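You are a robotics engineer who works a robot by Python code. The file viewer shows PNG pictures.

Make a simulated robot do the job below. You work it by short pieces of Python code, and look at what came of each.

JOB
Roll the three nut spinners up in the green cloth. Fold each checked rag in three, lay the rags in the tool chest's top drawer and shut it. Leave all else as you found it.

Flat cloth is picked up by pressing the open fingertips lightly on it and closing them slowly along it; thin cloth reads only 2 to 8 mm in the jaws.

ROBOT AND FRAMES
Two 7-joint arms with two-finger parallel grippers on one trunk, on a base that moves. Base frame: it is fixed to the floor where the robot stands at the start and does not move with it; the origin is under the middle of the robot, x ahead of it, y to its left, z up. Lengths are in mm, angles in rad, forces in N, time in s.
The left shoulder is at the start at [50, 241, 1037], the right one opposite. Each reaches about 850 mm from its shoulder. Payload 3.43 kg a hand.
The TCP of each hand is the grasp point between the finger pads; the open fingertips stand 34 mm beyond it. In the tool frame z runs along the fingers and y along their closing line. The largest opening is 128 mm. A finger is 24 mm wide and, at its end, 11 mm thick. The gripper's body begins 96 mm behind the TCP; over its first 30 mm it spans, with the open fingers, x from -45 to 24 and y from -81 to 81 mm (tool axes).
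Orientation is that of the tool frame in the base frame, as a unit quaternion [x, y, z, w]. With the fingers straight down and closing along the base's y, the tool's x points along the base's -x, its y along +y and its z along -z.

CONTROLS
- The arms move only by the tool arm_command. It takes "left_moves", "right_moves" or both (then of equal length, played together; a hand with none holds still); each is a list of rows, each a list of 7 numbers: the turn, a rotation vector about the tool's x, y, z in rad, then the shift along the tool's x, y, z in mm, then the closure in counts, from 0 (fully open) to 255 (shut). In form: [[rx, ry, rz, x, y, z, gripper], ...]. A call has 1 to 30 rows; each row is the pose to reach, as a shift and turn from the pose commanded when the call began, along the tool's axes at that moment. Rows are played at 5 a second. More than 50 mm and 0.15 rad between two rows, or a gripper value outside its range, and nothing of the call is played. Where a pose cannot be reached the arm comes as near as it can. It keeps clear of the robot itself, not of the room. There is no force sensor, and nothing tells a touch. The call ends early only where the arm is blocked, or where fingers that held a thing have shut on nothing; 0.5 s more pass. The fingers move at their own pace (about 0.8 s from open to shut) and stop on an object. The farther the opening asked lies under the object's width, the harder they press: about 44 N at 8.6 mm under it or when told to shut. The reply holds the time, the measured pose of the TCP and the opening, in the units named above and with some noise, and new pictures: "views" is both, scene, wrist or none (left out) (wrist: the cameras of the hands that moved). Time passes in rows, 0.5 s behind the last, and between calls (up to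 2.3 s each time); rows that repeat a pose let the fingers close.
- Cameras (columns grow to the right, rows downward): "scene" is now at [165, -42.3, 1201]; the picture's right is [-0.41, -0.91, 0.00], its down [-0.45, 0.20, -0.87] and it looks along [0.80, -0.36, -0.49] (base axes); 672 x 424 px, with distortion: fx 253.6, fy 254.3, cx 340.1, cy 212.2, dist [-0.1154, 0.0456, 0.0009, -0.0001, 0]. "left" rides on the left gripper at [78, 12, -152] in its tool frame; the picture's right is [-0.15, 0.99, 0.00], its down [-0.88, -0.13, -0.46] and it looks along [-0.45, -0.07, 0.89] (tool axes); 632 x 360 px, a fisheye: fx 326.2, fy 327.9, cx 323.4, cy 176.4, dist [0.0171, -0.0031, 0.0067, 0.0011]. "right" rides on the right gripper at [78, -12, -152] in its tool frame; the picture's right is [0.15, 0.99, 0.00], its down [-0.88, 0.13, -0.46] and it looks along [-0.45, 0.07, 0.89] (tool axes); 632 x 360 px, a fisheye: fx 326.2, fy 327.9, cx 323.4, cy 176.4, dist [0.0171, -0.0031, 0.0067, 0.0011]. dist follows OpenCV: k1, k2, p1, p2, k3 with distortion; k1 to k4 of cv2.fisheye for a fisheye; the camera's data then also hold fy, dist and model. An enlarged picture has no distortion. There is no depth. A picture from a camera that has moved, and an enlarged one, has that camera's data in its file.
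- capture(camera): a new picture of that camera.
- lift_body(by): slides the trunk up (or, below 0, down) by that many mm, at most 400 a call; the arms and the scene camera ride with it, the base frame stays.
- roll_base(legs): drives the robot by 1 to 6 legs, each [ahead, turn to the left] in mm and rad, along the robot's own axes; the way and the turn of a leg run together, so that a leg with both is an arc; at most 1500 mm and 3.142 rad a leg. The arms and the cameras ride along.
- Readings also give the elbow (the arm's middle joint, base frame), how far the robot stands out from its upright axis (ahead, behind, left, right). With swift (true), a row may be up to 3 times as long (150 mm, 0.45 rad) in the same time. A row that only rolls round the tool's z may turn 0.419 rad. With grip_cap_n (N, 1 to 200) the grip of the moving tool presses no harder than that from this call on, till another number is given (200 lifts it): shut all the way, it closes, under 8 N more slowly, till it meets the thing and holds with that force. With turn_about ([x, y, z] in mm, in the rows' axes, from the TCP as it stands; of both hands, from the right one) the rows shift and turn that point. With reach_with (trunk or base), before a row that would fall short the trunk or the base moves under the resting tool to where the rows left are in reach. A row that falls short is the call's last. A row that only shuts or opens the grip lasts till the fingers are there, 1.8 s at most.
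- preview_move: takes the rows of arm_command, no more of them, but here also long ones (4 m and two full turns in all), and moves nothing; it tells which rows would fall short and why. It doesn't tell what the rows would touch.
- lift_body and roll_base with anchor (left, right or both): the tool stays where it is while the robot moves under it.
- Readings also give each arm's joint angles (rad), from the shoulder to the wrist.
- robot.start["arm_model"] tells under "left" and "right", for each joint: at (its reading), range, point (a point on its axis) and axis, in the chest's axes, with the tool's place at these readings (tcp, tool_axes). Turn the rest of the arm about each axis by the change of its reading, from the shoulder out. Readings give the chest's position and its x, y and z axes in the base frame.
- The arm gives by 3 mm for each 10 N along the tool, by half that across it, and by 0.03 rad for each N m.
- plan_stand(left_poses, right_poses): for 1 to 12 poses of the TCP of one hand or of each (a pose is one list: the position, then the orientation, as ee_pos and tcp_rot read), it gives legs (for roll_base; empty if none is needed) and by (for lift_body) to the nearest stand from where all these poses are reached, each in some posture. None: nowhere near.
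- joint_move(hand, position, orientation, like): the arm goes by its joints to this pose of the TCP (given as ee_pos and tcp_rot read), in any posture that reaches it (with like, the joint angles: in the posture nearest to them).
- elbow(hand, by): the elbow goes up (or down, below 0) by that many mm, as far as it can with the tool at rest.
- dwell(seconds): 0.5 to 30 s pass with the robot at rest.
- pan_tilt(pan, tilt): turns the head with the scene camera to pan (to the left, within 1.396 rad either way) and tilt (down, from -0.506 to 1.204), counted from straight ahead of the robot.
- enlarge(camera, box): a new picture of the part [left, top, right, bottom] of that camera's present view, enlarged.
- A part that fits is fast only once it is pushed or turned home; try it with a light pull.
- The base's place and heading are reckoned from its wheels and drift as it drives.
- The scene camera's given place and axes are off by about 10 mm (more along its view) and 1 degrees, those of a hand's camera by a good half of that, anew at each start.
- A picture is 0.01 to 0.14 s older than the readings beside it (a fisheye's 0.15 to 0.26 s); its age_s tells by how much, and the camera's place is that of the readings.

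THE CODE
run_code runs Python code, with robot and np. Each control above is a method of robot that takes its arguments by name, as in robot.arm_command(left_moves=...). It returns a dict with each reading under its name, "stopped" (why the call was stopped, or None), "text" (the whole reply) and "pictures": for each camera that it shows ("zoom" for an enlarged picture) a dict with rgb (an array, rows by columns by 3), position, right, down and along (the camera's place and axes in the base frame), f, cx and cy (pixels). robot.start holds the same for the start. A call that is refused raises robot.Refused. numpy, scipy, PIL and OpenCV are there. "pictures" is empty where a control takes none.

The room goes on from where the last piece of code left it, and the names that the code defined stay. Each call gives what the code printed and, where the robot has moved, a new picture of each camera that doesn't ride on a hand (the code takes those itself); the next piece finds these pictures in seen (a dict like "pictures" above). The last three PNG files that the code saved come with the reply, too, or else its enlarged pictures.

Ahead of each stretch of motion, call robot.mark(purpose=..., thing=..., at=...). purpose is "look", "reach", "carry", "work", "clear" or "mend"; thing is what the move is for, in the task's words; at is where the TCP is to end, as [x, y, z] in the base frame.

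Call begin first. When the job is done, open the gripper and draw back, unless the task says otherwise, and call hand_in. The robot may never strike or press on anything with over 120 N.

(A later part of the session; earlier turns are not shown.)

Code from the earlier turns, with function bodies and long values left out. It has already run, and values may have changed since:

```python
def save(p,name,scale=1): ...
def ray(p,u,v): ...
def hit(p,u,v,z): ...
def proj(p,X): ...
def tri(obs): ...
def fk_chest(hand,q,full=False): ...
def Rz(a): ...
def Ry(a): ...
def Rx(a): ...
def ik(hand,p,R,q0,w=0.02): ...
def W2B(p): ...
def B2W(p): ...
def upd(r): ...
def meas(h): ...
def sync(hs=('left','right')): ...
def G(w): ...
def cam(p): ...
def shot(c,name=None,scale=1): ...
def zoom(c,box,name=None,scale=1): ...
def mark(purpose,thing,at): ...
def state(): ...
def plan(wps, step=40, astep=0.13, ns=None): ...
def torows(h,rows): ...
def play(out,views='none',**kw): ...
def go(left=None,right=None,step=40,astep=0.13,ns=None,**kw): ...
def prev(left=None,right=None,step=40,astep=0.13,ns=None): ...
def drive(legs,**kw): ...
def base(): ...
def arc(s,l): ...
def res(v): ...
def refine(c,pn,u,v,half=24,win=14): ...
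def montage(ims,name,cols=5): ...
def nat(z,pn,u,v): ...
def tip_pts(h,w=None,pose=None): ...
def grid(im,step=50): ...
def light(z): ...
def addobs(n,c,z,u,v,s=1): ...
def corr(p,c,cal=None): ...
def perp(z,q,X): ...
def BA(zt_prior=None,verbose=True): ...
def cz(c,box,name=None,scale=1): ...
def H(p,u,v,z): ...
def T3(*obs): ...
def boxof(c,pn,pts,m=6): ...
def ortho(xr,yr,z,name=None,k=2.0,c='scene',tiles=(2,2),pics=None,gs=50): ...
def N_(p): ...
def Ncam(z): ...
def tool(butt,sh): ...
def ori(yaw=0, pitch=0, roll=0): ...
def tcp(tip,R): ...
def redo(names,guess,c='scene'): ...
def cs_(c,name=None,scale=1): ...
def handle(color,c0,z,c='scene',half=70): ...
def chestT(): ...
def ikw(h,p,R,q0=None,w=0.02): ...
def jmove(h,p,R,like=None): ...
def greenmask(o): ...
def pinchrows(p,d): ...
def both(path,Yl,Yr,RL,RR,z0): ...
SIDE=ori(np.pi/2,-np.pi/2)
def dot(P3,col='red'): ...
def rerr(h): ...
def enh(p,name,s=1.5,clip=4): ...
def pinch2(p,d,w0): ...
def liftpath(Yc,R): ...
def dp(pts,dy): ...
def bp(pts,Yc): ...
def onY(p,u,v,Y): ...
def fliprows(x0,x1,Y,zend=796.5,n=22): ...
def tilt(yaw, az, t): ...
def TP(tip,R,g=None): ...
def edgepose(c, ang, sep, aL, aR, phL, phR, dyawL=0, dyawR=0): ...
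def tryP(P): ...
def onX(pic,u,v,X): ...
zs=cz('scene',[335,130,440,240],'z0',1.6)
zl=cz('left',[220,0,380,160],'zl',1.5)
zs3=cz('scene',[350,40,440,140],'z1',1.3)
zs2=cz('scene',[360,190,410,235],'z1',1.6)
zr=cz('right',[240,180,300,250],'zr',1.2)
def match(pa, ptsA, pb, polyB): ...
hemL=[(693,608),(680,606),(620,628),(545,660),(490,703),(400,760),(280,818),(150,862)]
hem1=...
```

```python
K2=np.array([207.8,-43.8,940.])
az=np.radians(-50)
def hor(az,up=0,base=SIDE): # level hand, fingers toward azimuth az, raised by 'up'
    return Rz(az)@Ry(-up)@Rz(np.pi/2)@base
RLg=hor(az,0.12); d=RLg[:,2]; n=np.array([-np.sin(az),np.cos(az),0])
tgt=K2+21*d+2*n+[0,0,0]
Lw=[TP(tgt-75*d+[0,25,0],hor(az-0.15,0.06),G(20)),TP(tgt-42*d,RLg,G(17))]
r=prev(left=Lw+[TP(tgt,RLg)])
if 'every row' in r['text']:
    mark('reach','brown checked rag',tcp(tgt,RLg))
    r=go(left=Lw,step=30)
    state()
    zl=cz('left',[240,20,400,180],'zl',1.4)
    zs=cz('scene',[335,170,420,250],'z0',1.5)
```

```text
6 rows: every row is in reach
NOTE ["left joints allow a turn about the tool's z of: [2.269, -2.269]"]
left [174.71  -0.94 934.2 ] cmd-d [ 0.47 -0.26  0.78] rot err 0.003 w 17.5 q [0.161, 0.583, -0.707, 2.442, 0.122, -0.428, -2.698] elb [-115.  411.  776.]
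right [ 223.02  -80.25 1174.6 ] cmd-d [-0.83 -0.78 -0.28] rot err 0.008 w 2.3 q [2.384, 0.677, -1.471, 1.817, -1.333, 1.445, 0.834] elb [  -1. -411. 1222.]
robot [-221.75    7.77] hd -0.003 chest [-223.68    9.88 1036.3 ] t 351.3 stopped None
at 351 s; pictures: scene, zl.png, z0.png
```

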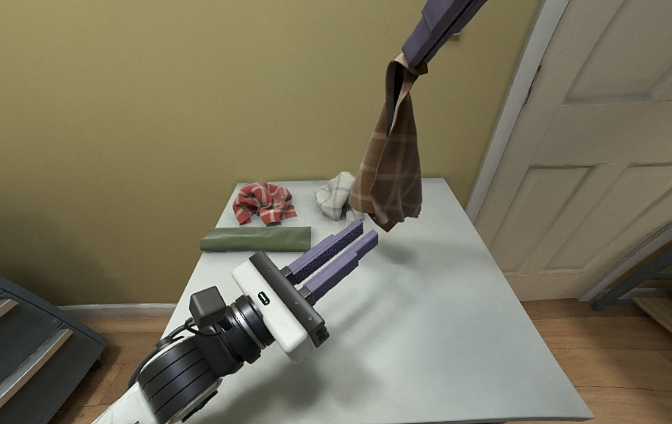

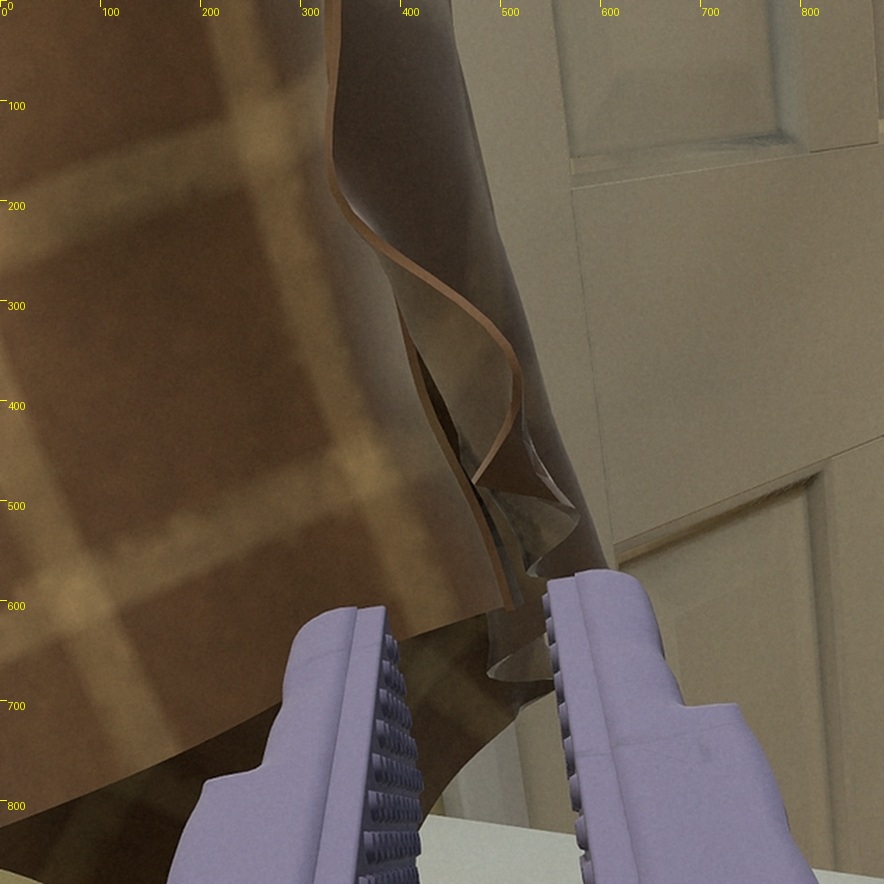

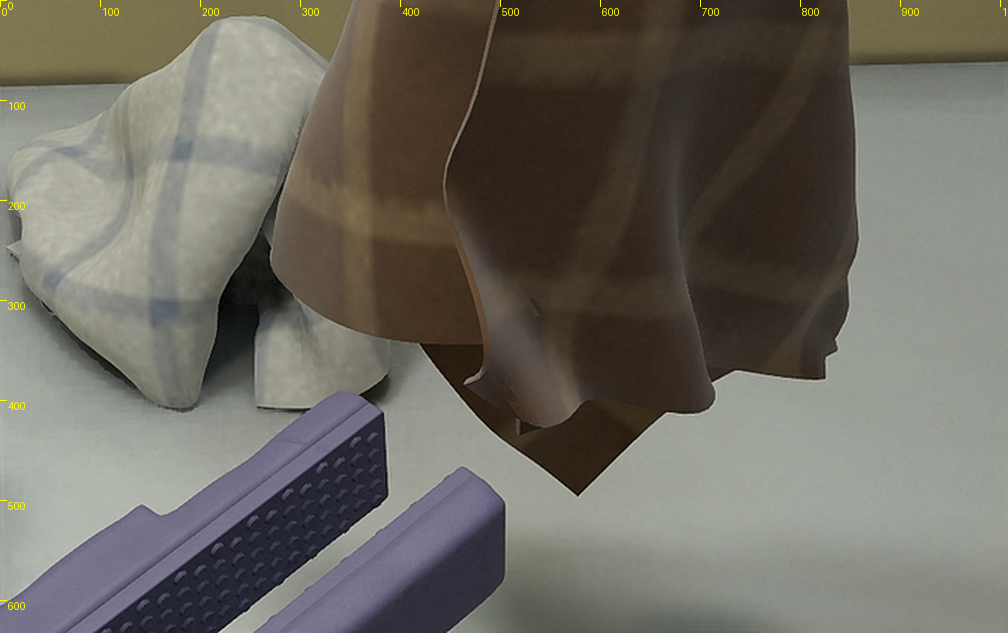

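```python
K=T3((zl,510,608),(zs,520,434)); print(K)
K2=K[0]
tgt=K2+22*d+1.5*n
Lw=[TP(tgt,RLg,G(17)),(None,None,255),(None,None,255)]
r=go(left=Lw,ns=[3,1,1])
state()
zl=cz('left',[240,20,400,180],'zl',1.4)
zs=cz('scene',[335,170,420,250],'z0',1.5)
```

```text
(array([205.25, -43.14, 943.67]), [0.6, 0.6])
NOTE ["left joints allow a turn about the tool's z of: [2.269, -1.92]"]
left [198.53 -32.64 942.2 ] cmd-d [-0.2   0.42 -0.04] rot err 0.004 w 1.9 q [0.339, 0.508, -0.824, 2.347, 0.028, -0.492, -2.571] elb [-68. 389. 778.]
right [ 223.25  -80.53 1174.3 ] cmd-d [-0.6  -1.06 -0.58] rot err 0.008 w 2.3 q [2.384, 0.677, -1.47, 1.815, -1.332, 1.445, 0.834] elb [  -1. -411. 1222.]
robot [-221.75    7.77] hd -0.004 chest [-223.67    9.78 1035.9 ] t 353.1 stopped None
at 354 s; pictures: scene, zl.png, z0.png
```

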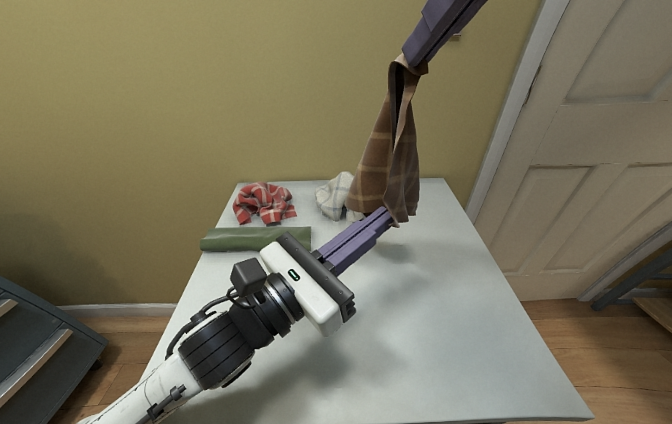

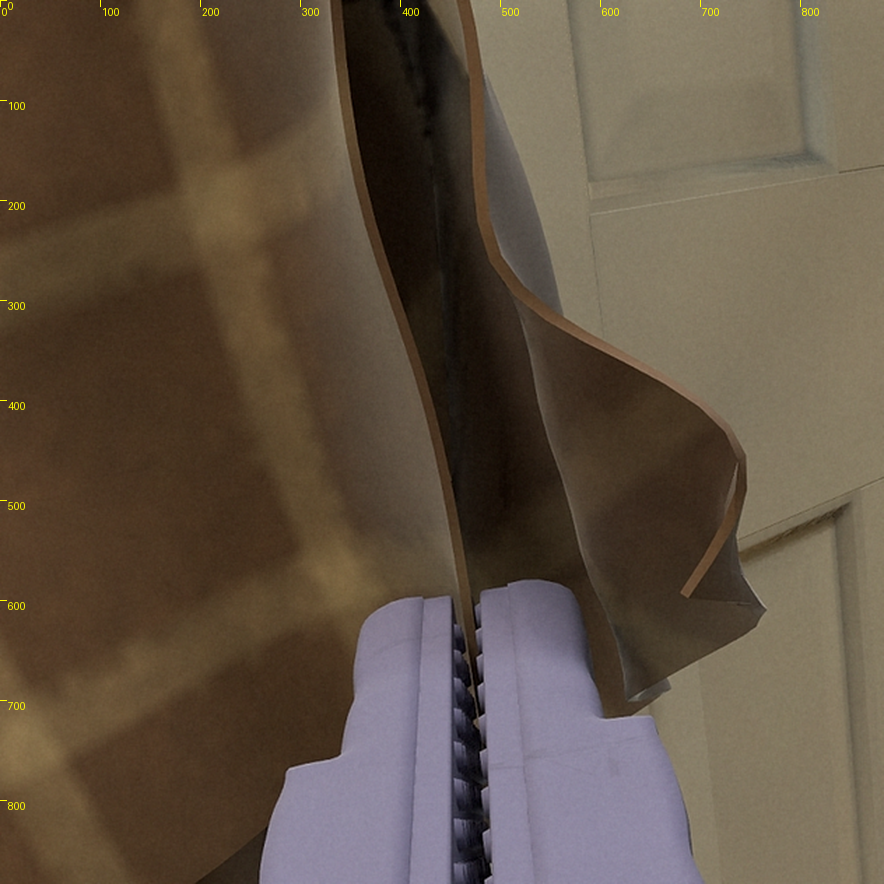

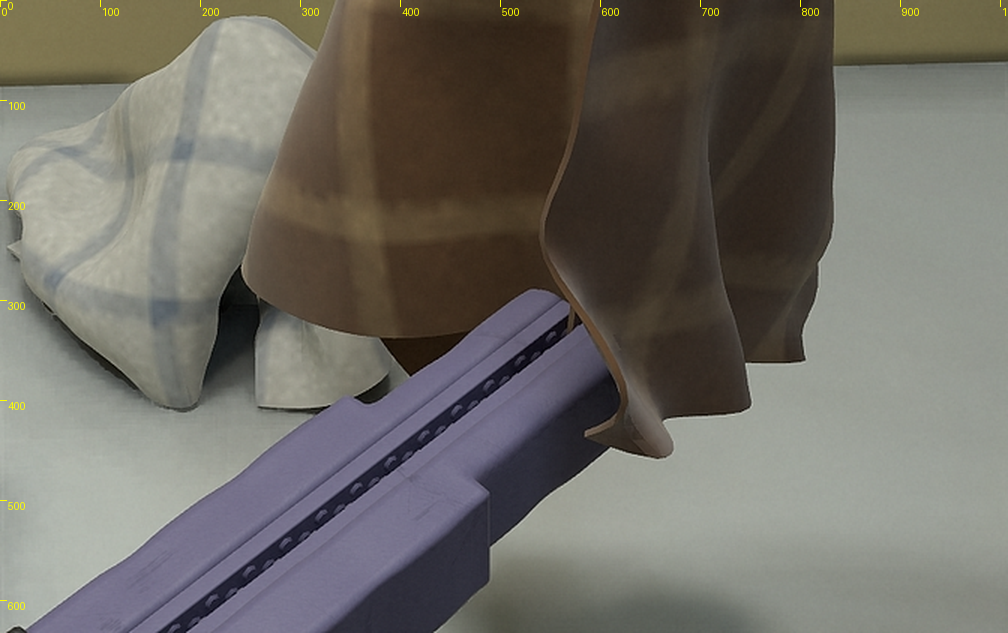

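```python
Rw=[TP((235,-110,1140),Rz(-0.75)@ori(-np.pi/2,-0.7)),TP((215,-155,1105),Rz(-0.35)@ori(-np.pi/2,-0.6)),TP((205,-172,1062),ori(-np.pi/2,-0.5))]
Lw=[TP((202,-15,966),hor(np.radians(-65),-0.3)),TP((196,20,1003),hor(np.radians(-80),-0.7)),TP((205,33,1062),ori(np.pi/2,-0.55))]
r=prev(left=Lw,right=Rw,step=30,astep=0.12)
if 'every row' in r['text']:
    mark('work','brown checked rag',Lw[-1][0])
    r=go(left=Lw,right=Rw,step=30,astep=0.12)
    state()
```

```text
13 rows: every row is in reach
NOTE ["left joints allow a turn about the tool's z of: [2.618, -4.014]", "right joints allow a turn about the tool's z of: [4.189, -2.443]"]
left [ 205.3    50.72 1091.6 ] cmd-d [ 0.3  -0.05  0.61] rot err 0.003 w 1.9 q [2.538, 0.504, -2.115, 1.55, -0.387, 1.23, -0.791] elb [  -6.  385. 1260.]
right [ 204.24 -189.09 1091.2 ] cmd-d [-0.76 -0.79 -0.64] rot err 0.009 w 2.3 q [1.99, 0.894, -1.3, 1.541, -0.918, 1.778, -0.66] elb [  14. -461. 1126.]
robot [-221.74    7.67] hd -0.004 chest [-223.77    9.77 1035.7 ] t 359.4 stopped None
at 360 s; pictures: scene
```

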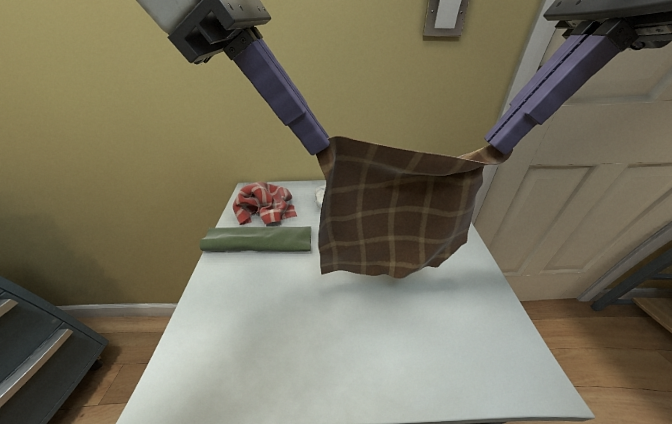

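```python
s=cs_('scene','s0',2); l=cs_('left','l0',1.4); rr=cs_('right','r0',1.4)
```

```text
at 362 s; pictures: s0.png, l0.png, r0.png
```

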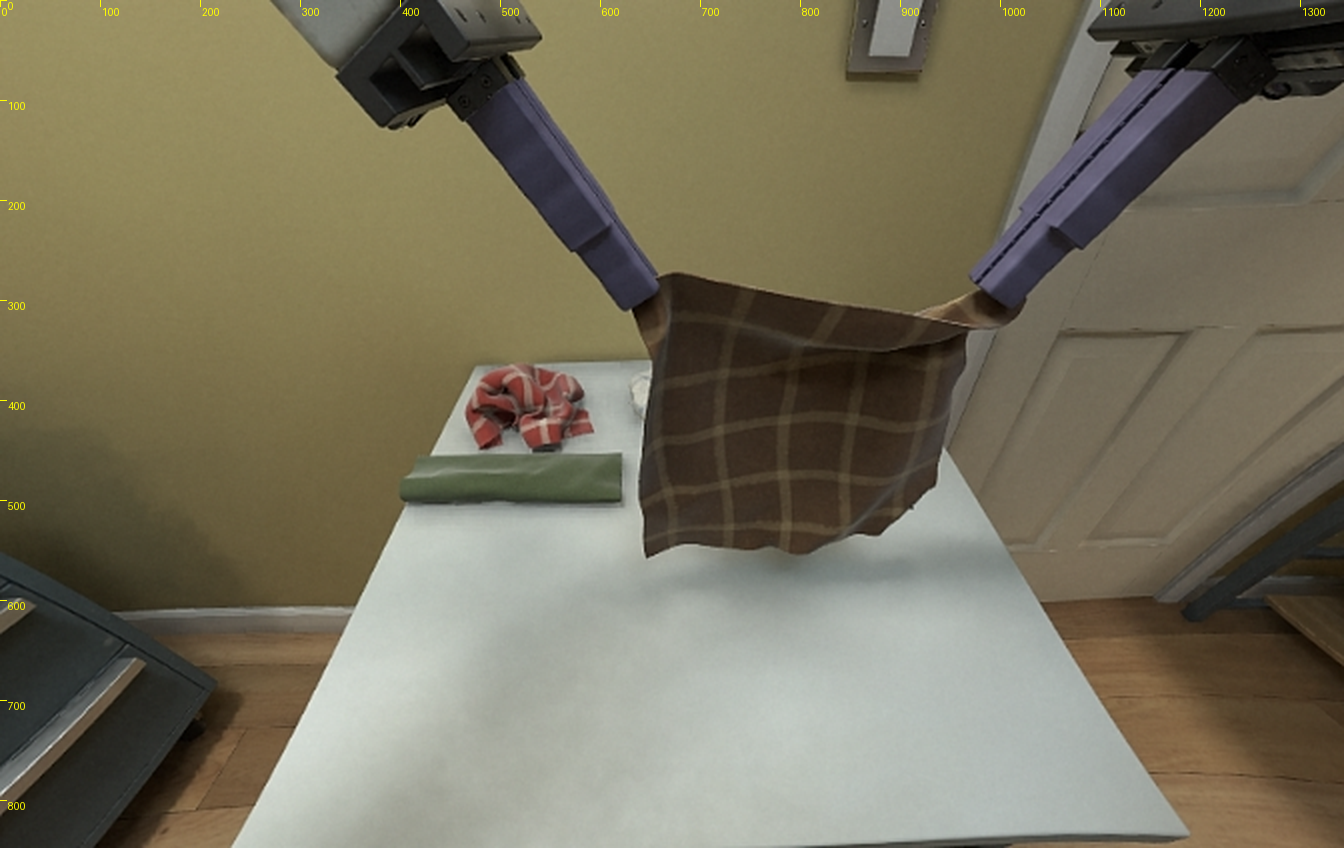

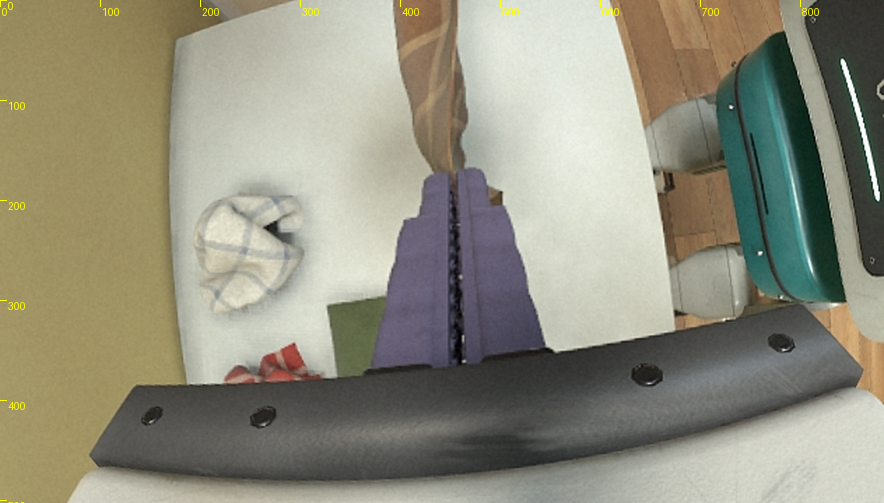

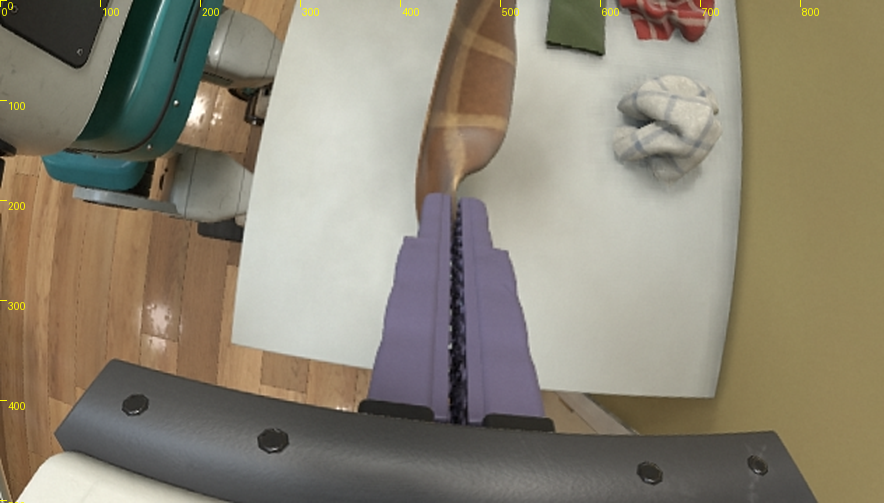

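```python
zs=cz('scene',[300,120,530,290],'z0',1.8)
zl=cz('left',[250,0,400,170],'zl',1.1)
zr=cz('right',[250,0,400,170],'zr',1.1)
```

```text
at 363 s; pictures: z0.png, zl.png, zr.png
```

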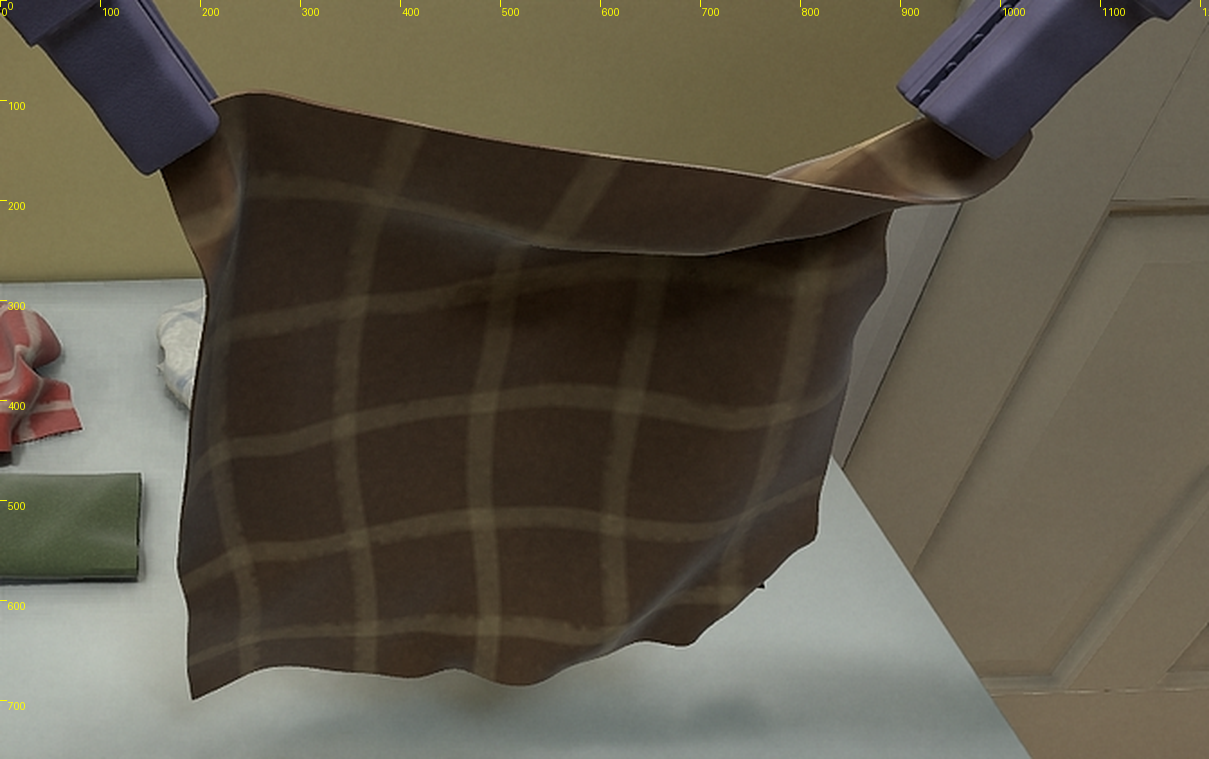

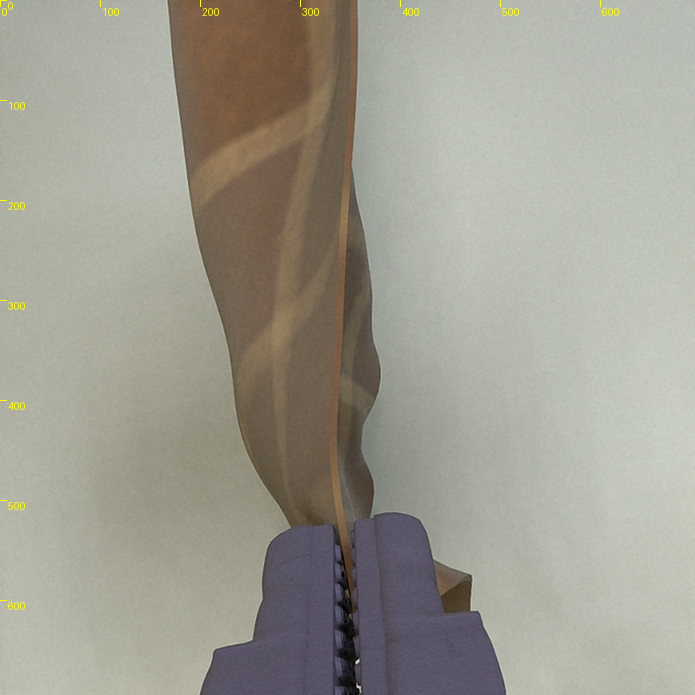

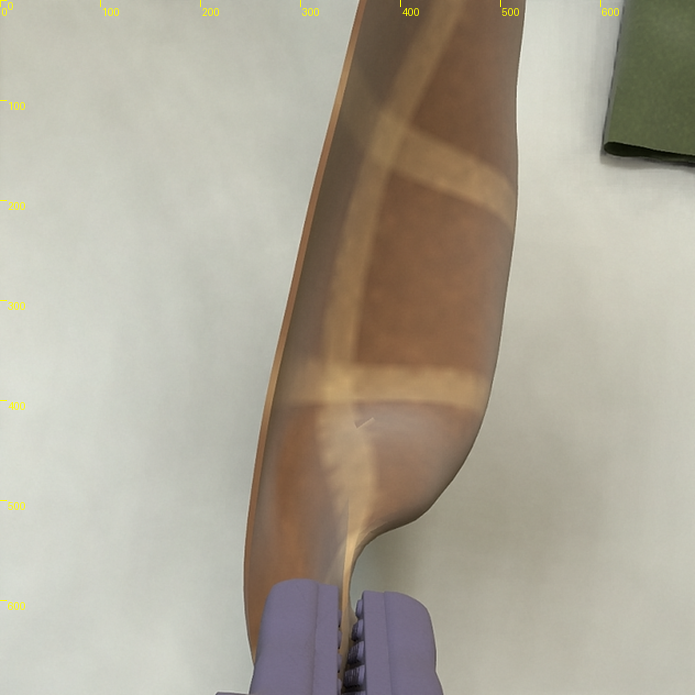

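```python
def both(x,z,yl,yr,lean=0.5,roll=0,dzr=0,dxr=0):
    return TP((x,yl,z),Ry(-roll)@ori(np.pi/2,-lean)),TP((x+dxr,yr,z+dzr),Ry(-roll)@ori(-np.pi/2,-lean))
P=[both(290,1045,35,-175,0.5,0.15),both(345,1018,35,-176,0.5,0.3,-6),both(325,992,35,-176,0.5,0.3,-8),both(270,945,35,-176,0.45,0.3,-10),both(200,885,35,-176,0.4,0.25,-8,5),both(135,835,35,-176,0.35,0.15,-4,12)]
Ls,Rs=map(list,zip(*P)); ns=[3,3,2,3,3,3]
r=prev(left=Ls,right=Rs,ns=ns)
if 'every row' in r['text']:
    mark('work','brown checked rag',Ls[-1][0])
    r=go(left=Ls,right=Rs,ns=ns)
    state()
```

```text
17 rows: every row is in reach
NOTE ["left joints allow a turn about the tool's z of: [2.967, -3.84]", "right joints allow a turn about the tool's z of: [3.491, -2.443]"]
left [129.48  46.91 866.5 ] cmd-d [-0.74  0.25 -0.08] rot err 0.003 w 1.9 q [2.499, 0.396, -2.342, 2.244, -1.033, 0.536, -0.251] elb [  13.  357. 1261.]
right [ 142.82 -188.28  861.9 ] cmd-d [ 0.59 -0.62 -0.68] rot err 0.008 w 2.3 q [1.669, 1.241, -1.504, 2.283, -1.386, 1.293, -0.56] elb [ -55. -519. 1049.]
robot [-221.75    7.77] hd -0.004 chest [-223.47    9.8  1035.9 ] t 366.4 stopped None
at 366 s; pictures: scene
```

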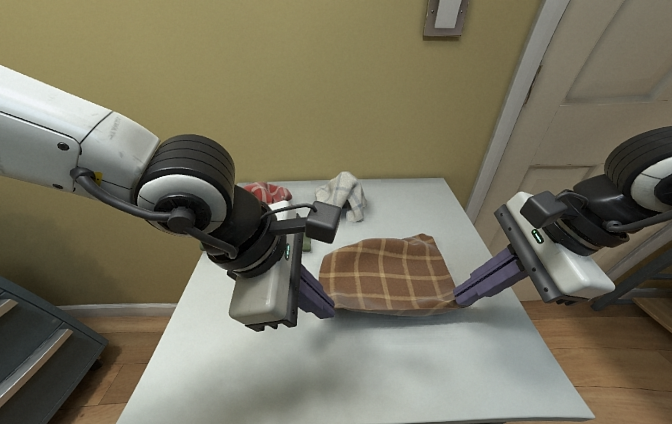

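```python
o=ortho((80,400),(-250,100),782,'o0',k=2.6)
l=cs_('left','l0',1.4); rr=cs_('right','r0',1.4)
```

```text
at 366 s; pictures: o0.png, l0.png, r0.png
```

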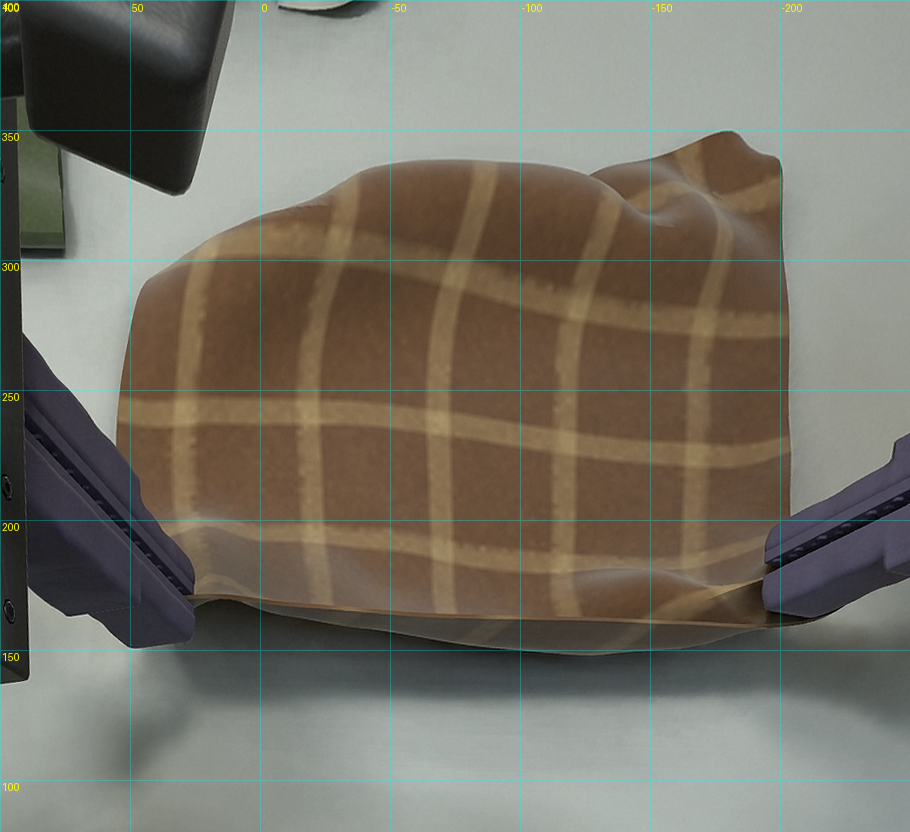

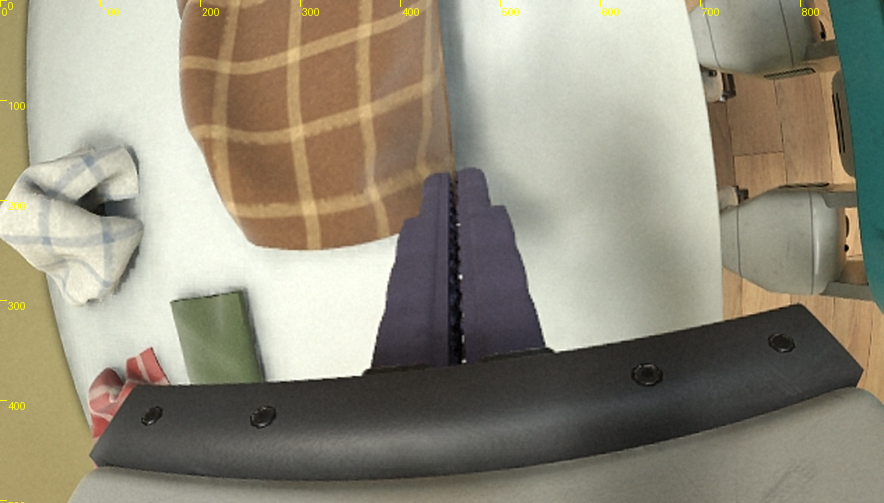

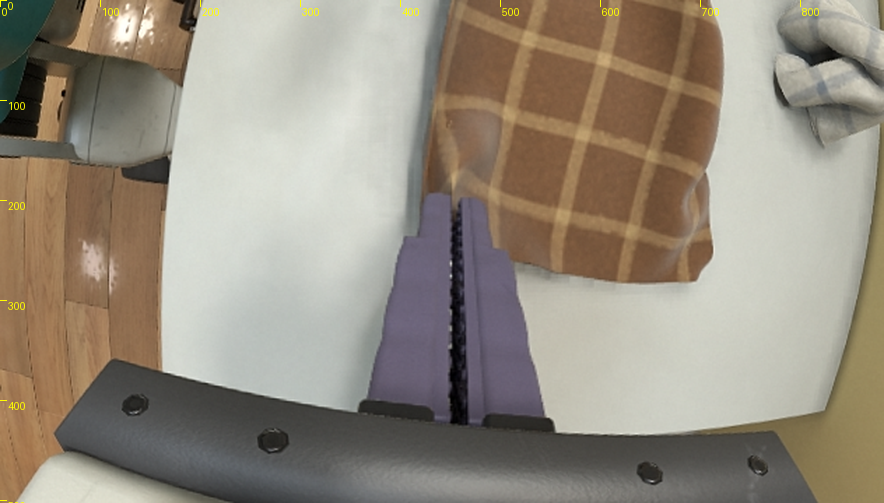

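```python
P=[both(110,905,36,-177,0.4,0.0,-4,8),both(85,985,36,-177,0.5,-0.15,-8,3),both(62,1050,36,-177,0.55,-0.3,-12)]
Ls,Rs=map(list,zip(*P)); ns=[3,3,4]
P2=[both(112,1020,36,-177,0.55,-0.3,-12),both(165,995,36,-177,0.5,-0.3,-12),both(220,942,36,-177,0.45,-0.3,-12),both(272,880,36,-177,0.4,-0.2,-8,-5),both(312,835,36,-177,0.35,-0.1,-4,-10)]
L2,R2=map(list,zip(*P2))
r=prev(left=Ls+L2,right=Rs+R2)
if 'every row' in r['text']:
    mark('mend','brown checked rag',Ls[-1][0])
    r=go(left=Ls,right=Rs,ns=ns)
    state()
```

```text
17 rows: every row is in reach
NOTE ["left joints allow a turn about the tool's z of: [3.316, -3.84]", "right joints allow a turn about the tool's z of: [3.84, -2.793]"]
left [  70.55   53.82 1078.  ] cmd-d [-0.02  0.05  0.31] rot err 0.004 w 1.9 q [2.522, 0.693, -1.937, 1.888, -0.309, 1.278, -0.464] elb [ -21.  434. 1236.]
right [  70.14 -196.08 1065.  ] cmd-d [-0.43 -1.31 -0.69] rot err 0.007 w 2.3 q [1.951, 1.148, -1.271, 1.909, -0.597, 1.772, -0.38] elb [ -42. -506. 1096.]
robot [-221.75    7.77] hd -0.004 chest [-223.66    9.68 1036.6 ] t 369.0 stopped None
at 369 s; pictures: scene
```

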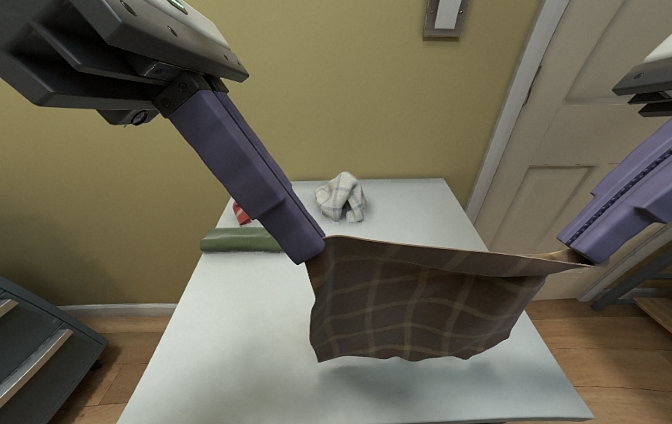

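```python
zs=cz('scene',[290,290,550,400],'z0',1.8)
l=cs_('left','l0',1.4); rr=cs_('right','r0',1.4)
```

```text
at 370 s; pictures: z0.png, l0.png, r0.png
```

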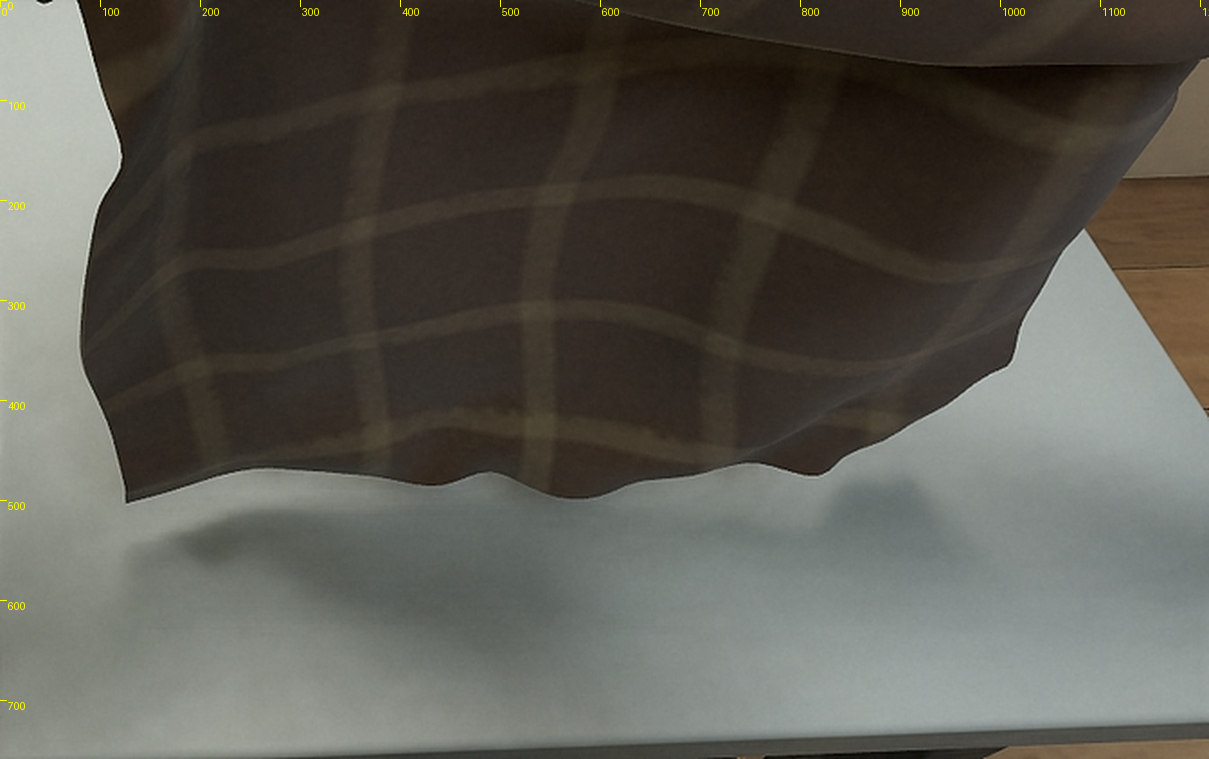

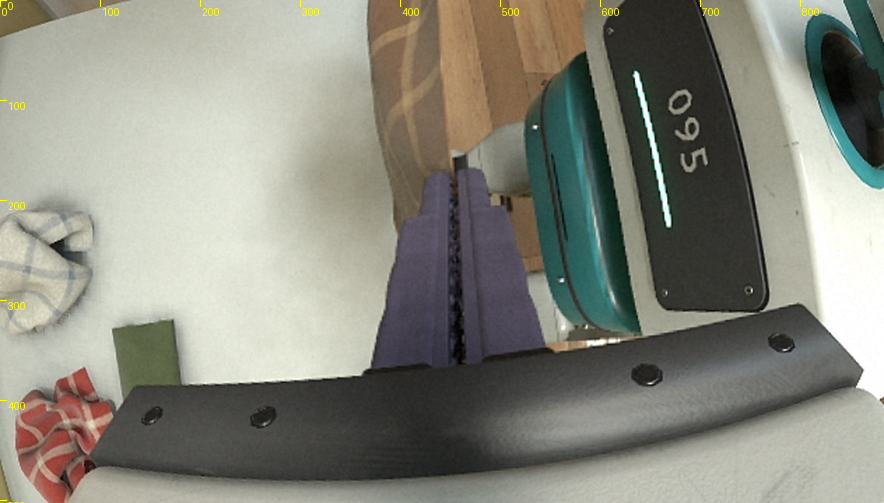

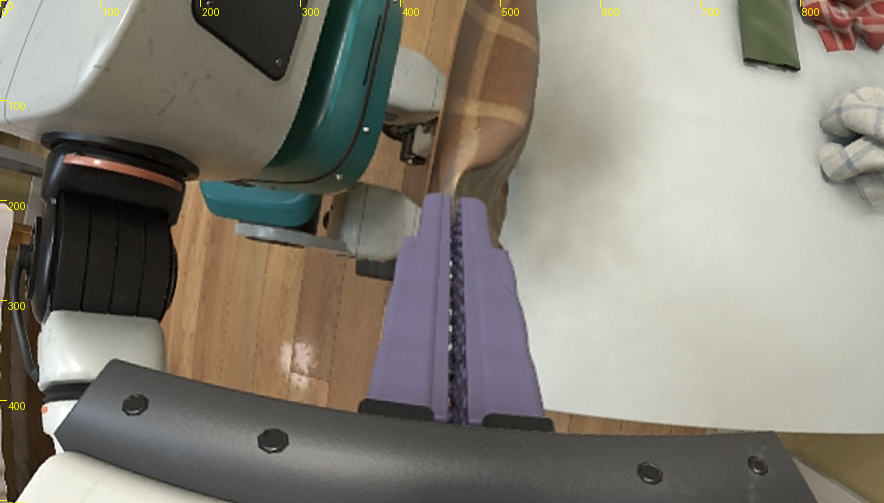

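```python
print([np.round(onX(zs,127,501,x)) for x in(40,60,80)],[np.round(onX(zs,580,498,x)) for x in(50,70,90)])
P2=[both(100,1020,36,-177,0.55,-0.3,-14),both(158,990,36,-177,0.5,-0.3,-14),both(218,945,36,-177,0.45,-0.3,-14),both(272,882,36,-177,0.4,-0.2,-10,-5),both(310,838,36,-177,0.35,-0.1,-6,-10)]
L2,R2=map(list,zip(*P2)); ns=[2,2,2,3,3]
r=prev(left=L2,right=R2,ns=ns)
if 'every row' in r['text']:
    mark('work','brown checked rag',L2[-1][0])
    r=go(left=L2,right=R2,ns=ns)
    state()
o=ortho((40,380),(-250,100),782,'o0',k=2.6)
```

```text
[array([ 40.,  46., 862.]), array([ 60.,  51., 798.]), array([ 80.,  56., 735.])] [array([ 50., -83., 818.]), array([  70., -102.,  753.]), array([  90., -120.,  688.])]
12 rows: every row is in reach
NOTE ["left joints allow a turn about the tool's z of: [2.269, -4.189]", "right joints allow a turn about the tool's z of: [4.189, -2.094]"]
left [313.34  47.34 869.1 ] cmd-d [ 0.15 -0.32 -0.68] rot err 0.003 w 1.9 q [1.99, 0.265, -2.142, 1.196, -0.668, 1.189, -0.916] elb [ 109.  316. 1149.]
right [ 303.96 -187.91  862.9 ] cmd-d [ 0.77  0.75 -0.88] rot err 0.006 w 2.3 q [1.649, 0.731, -1.543, 1.339, -1.19, 1.534, -0.941] elb [  69. -423. 1055.]
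robot [-221.75    7.77] hd -0.004 chest [-223.57    9.79 1035.7 ] t 373.3 stopped None
at 373 s; pictures: scene, o0.png
```

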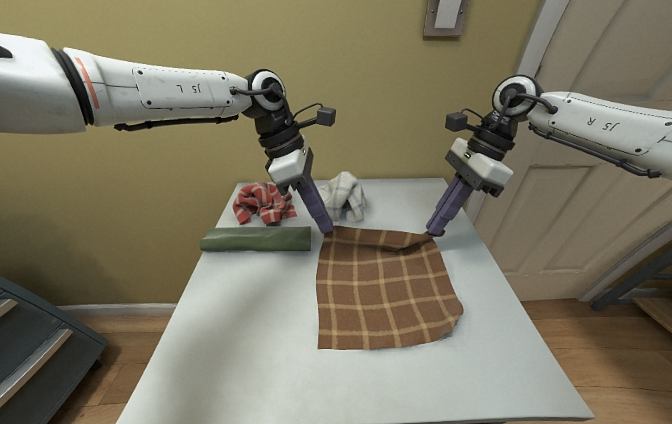

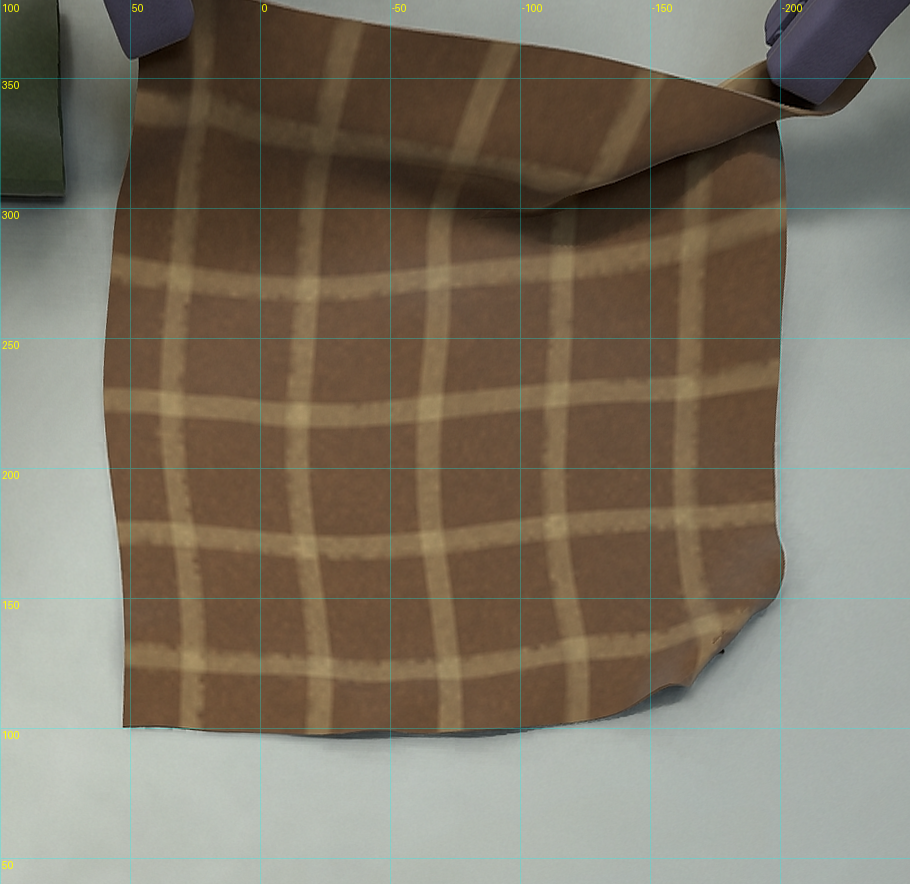

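```python
P=[both(272,848,37,-177,0.33,0.1,-14,3),both(235,833,38,-178,0.3,0.3,-13,10),both(216,811,38,-178,0.3,0.45,-6,14),both(211,797,38,-178,0.3,0.55,0,15)]
Ls,Rs=map(list,zip(*P)); ns=[2,2,2,2]
r=prev(left=Ls,right=Rs,ns=ns)
if 'every row' in r['text']:
    mark('work','brown checked rag',Ls[-1][0])
    r=go(left=Ls,right=Rs,ns=ns)
    state()
o=ortho((60,320),(-250,100),785,'o0',k=2.6)
l=cs_('left','l0',1.4); rr=cs_('right','r0',1.4)
```

```text
8 rows: every row is in reach
NOTE ["left joints allow a turn about the tool's z of: [4.014, -3.665]", "right joints allow a turn about the tool's z of: [3.491, -2.618]"]
left [193.23  47.85 824.5 ] cmd-d [-0.79 -0.2  -0.19] rot err 0.007 w 1.9 q [2.258, 0.361, -2.318, 2.311, -2.189, 0.714, 0.592] elb [  63.  346. 1213.]
right [ 210.03 -187.78  824.4 ] cmd-d [ 1.01  0.27 -0.29] rot err 0.007 w 2.3 q [1.553, 1.244, -1.63, 2.363, -2.011, 1.018, -0.426] elb [ -56. -519. 1033.]
robot [-221.75    7.77] hd -0.004 chest [-223.67    9.78 1036.  ] t 375.5 stopped None
at 375 s; pictures: scene, o0.png, l0.png, r0.png
```

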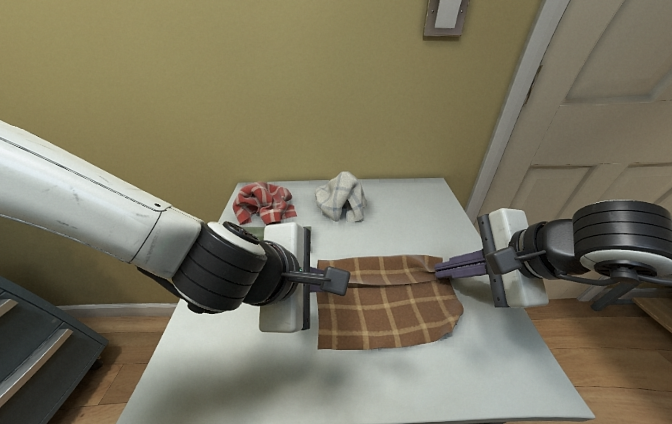

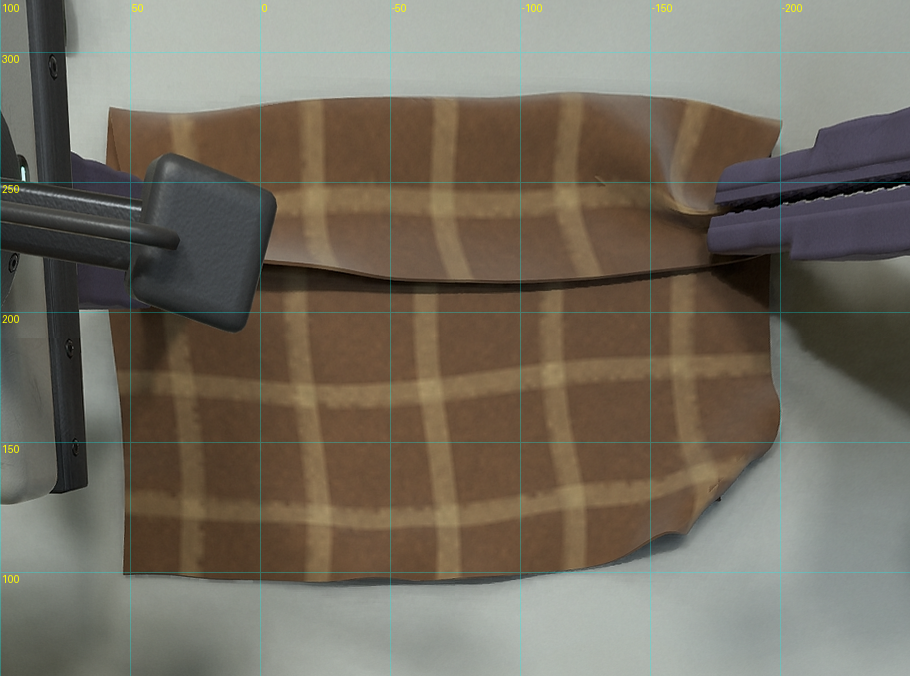

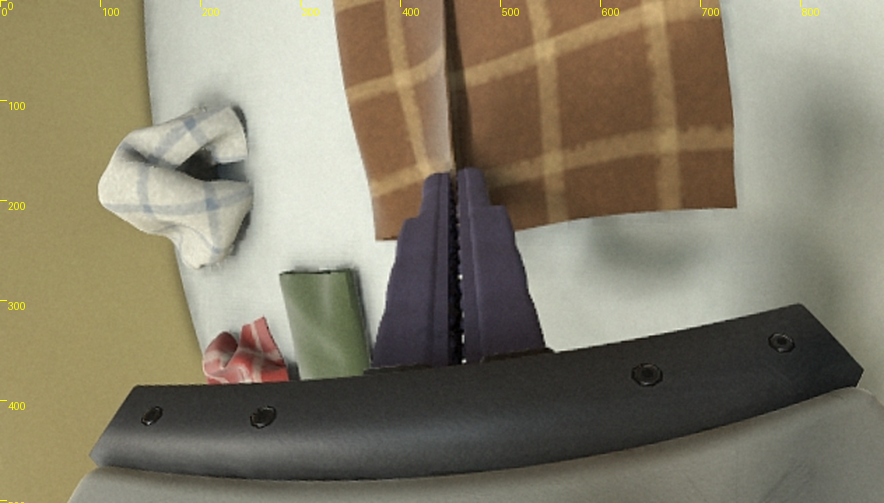

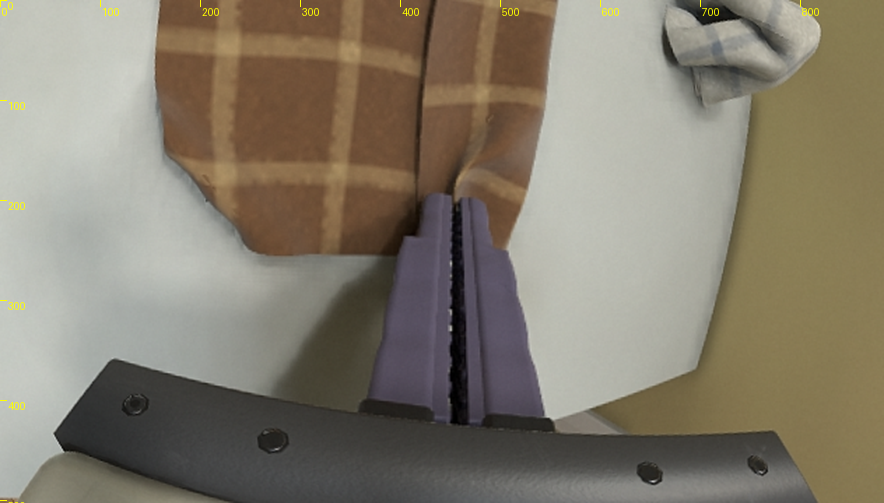

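```python
(l1,r1)=both(201,796,38,-178,0.3,0.55,0,15)
RLr,RRr=l1[1],r1[1]
Lw=[l1,(l1[0]+[0,0,2],None,G(14)),(None,None,G(14)),(l1[0]-26*RLr[:,2]+[-6,0,2],None,G(18)),TP((150,34,835),Ry(-0.25)@ori(np.pi/2,-0.25),G(30)),TP((120,30,818),ori(np.pi/2,-0.2),G(32))]
Rw=[r1,(r1[0]+[0,0,2],None,G(18)),(None,None,G(18)),(r1[0]-26*RRr[:,2]+[-6,0,2],None,G(22)),TP((160,-172,835),Ry(-0.25)@ori(-np.pi/2,-0.25),G(30)),TP((135,-165,822),ori(-np.pi/2,-0.2),G(32))]
ns=[1,1,1,2,3,2]
r=prev(left=Lw,right=Rw,ns=ns)
if 'every row' in r['text']:
    mark('work','brown checked rag',Lw[0][0])
    r=go(left=Lw[:3],right=Rw[:3],ns=ns[:3])
    mark('reach','brown checked rag',Lw[-1][0])
    r=go(left=Lw[3:],right=Rw[3:],ns=ns[3:])
    state()
```

```text
10 rows: every row is in reach
NOTE ["left joints allow a turn about the tool's z of: [4.189, -3.665]", "right joints allow a turn about the tool's z of: [3.491, -2.618]"]
NOTE ["left joints allow a turn about the tool's z of: [2.967, -3.84]", "right joints allow a turn about the tool's z of: [3.491, -2.618]"]
left [119.79  36.75 851.2 ] cmd-d [-0.21 -0.01 -0.12] rot err 0.006 w 32.7 q [2.208, 0.393, -2.066, 2.087, -1.091, 0.932, -0.148] elb [  68.  353. 1204.]
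right [ 135.29 -172.07  854.4 ] cmd-d [ 0.29 -0.32 -0.92] rot err 0.002 w 33.1 q [1.721, 1.028, -1.562, 2.196, -1.351, 1.452, -0.403] elb [   1. -487. 1063.]
robot [-221.75    7.77] hd -0.004 chest [-223.67    9.78 1036.9 ] t 378.9 stopped None
at 379 s; pictures: scene
```

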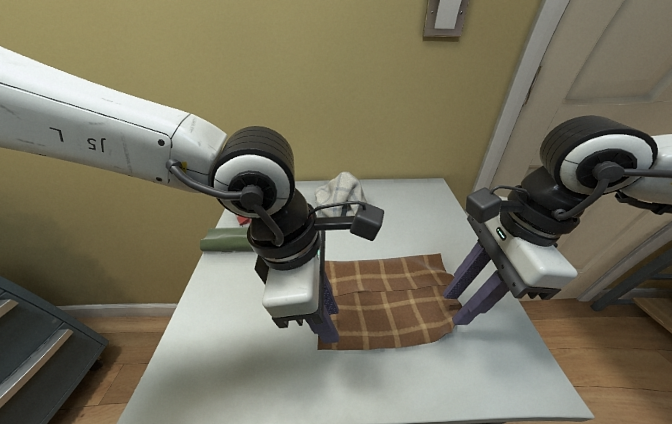

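```python
zs=cz('scene',[305,235,485,365],'z0',1.7)
zl=cz('left',[60,0,460,260],'zl',1.4)
zr=cz('right',[200,0,600,260],'zr',1.4)
```

```text
at 379 s; pictures: z0.png, zl.png, zr.png
```

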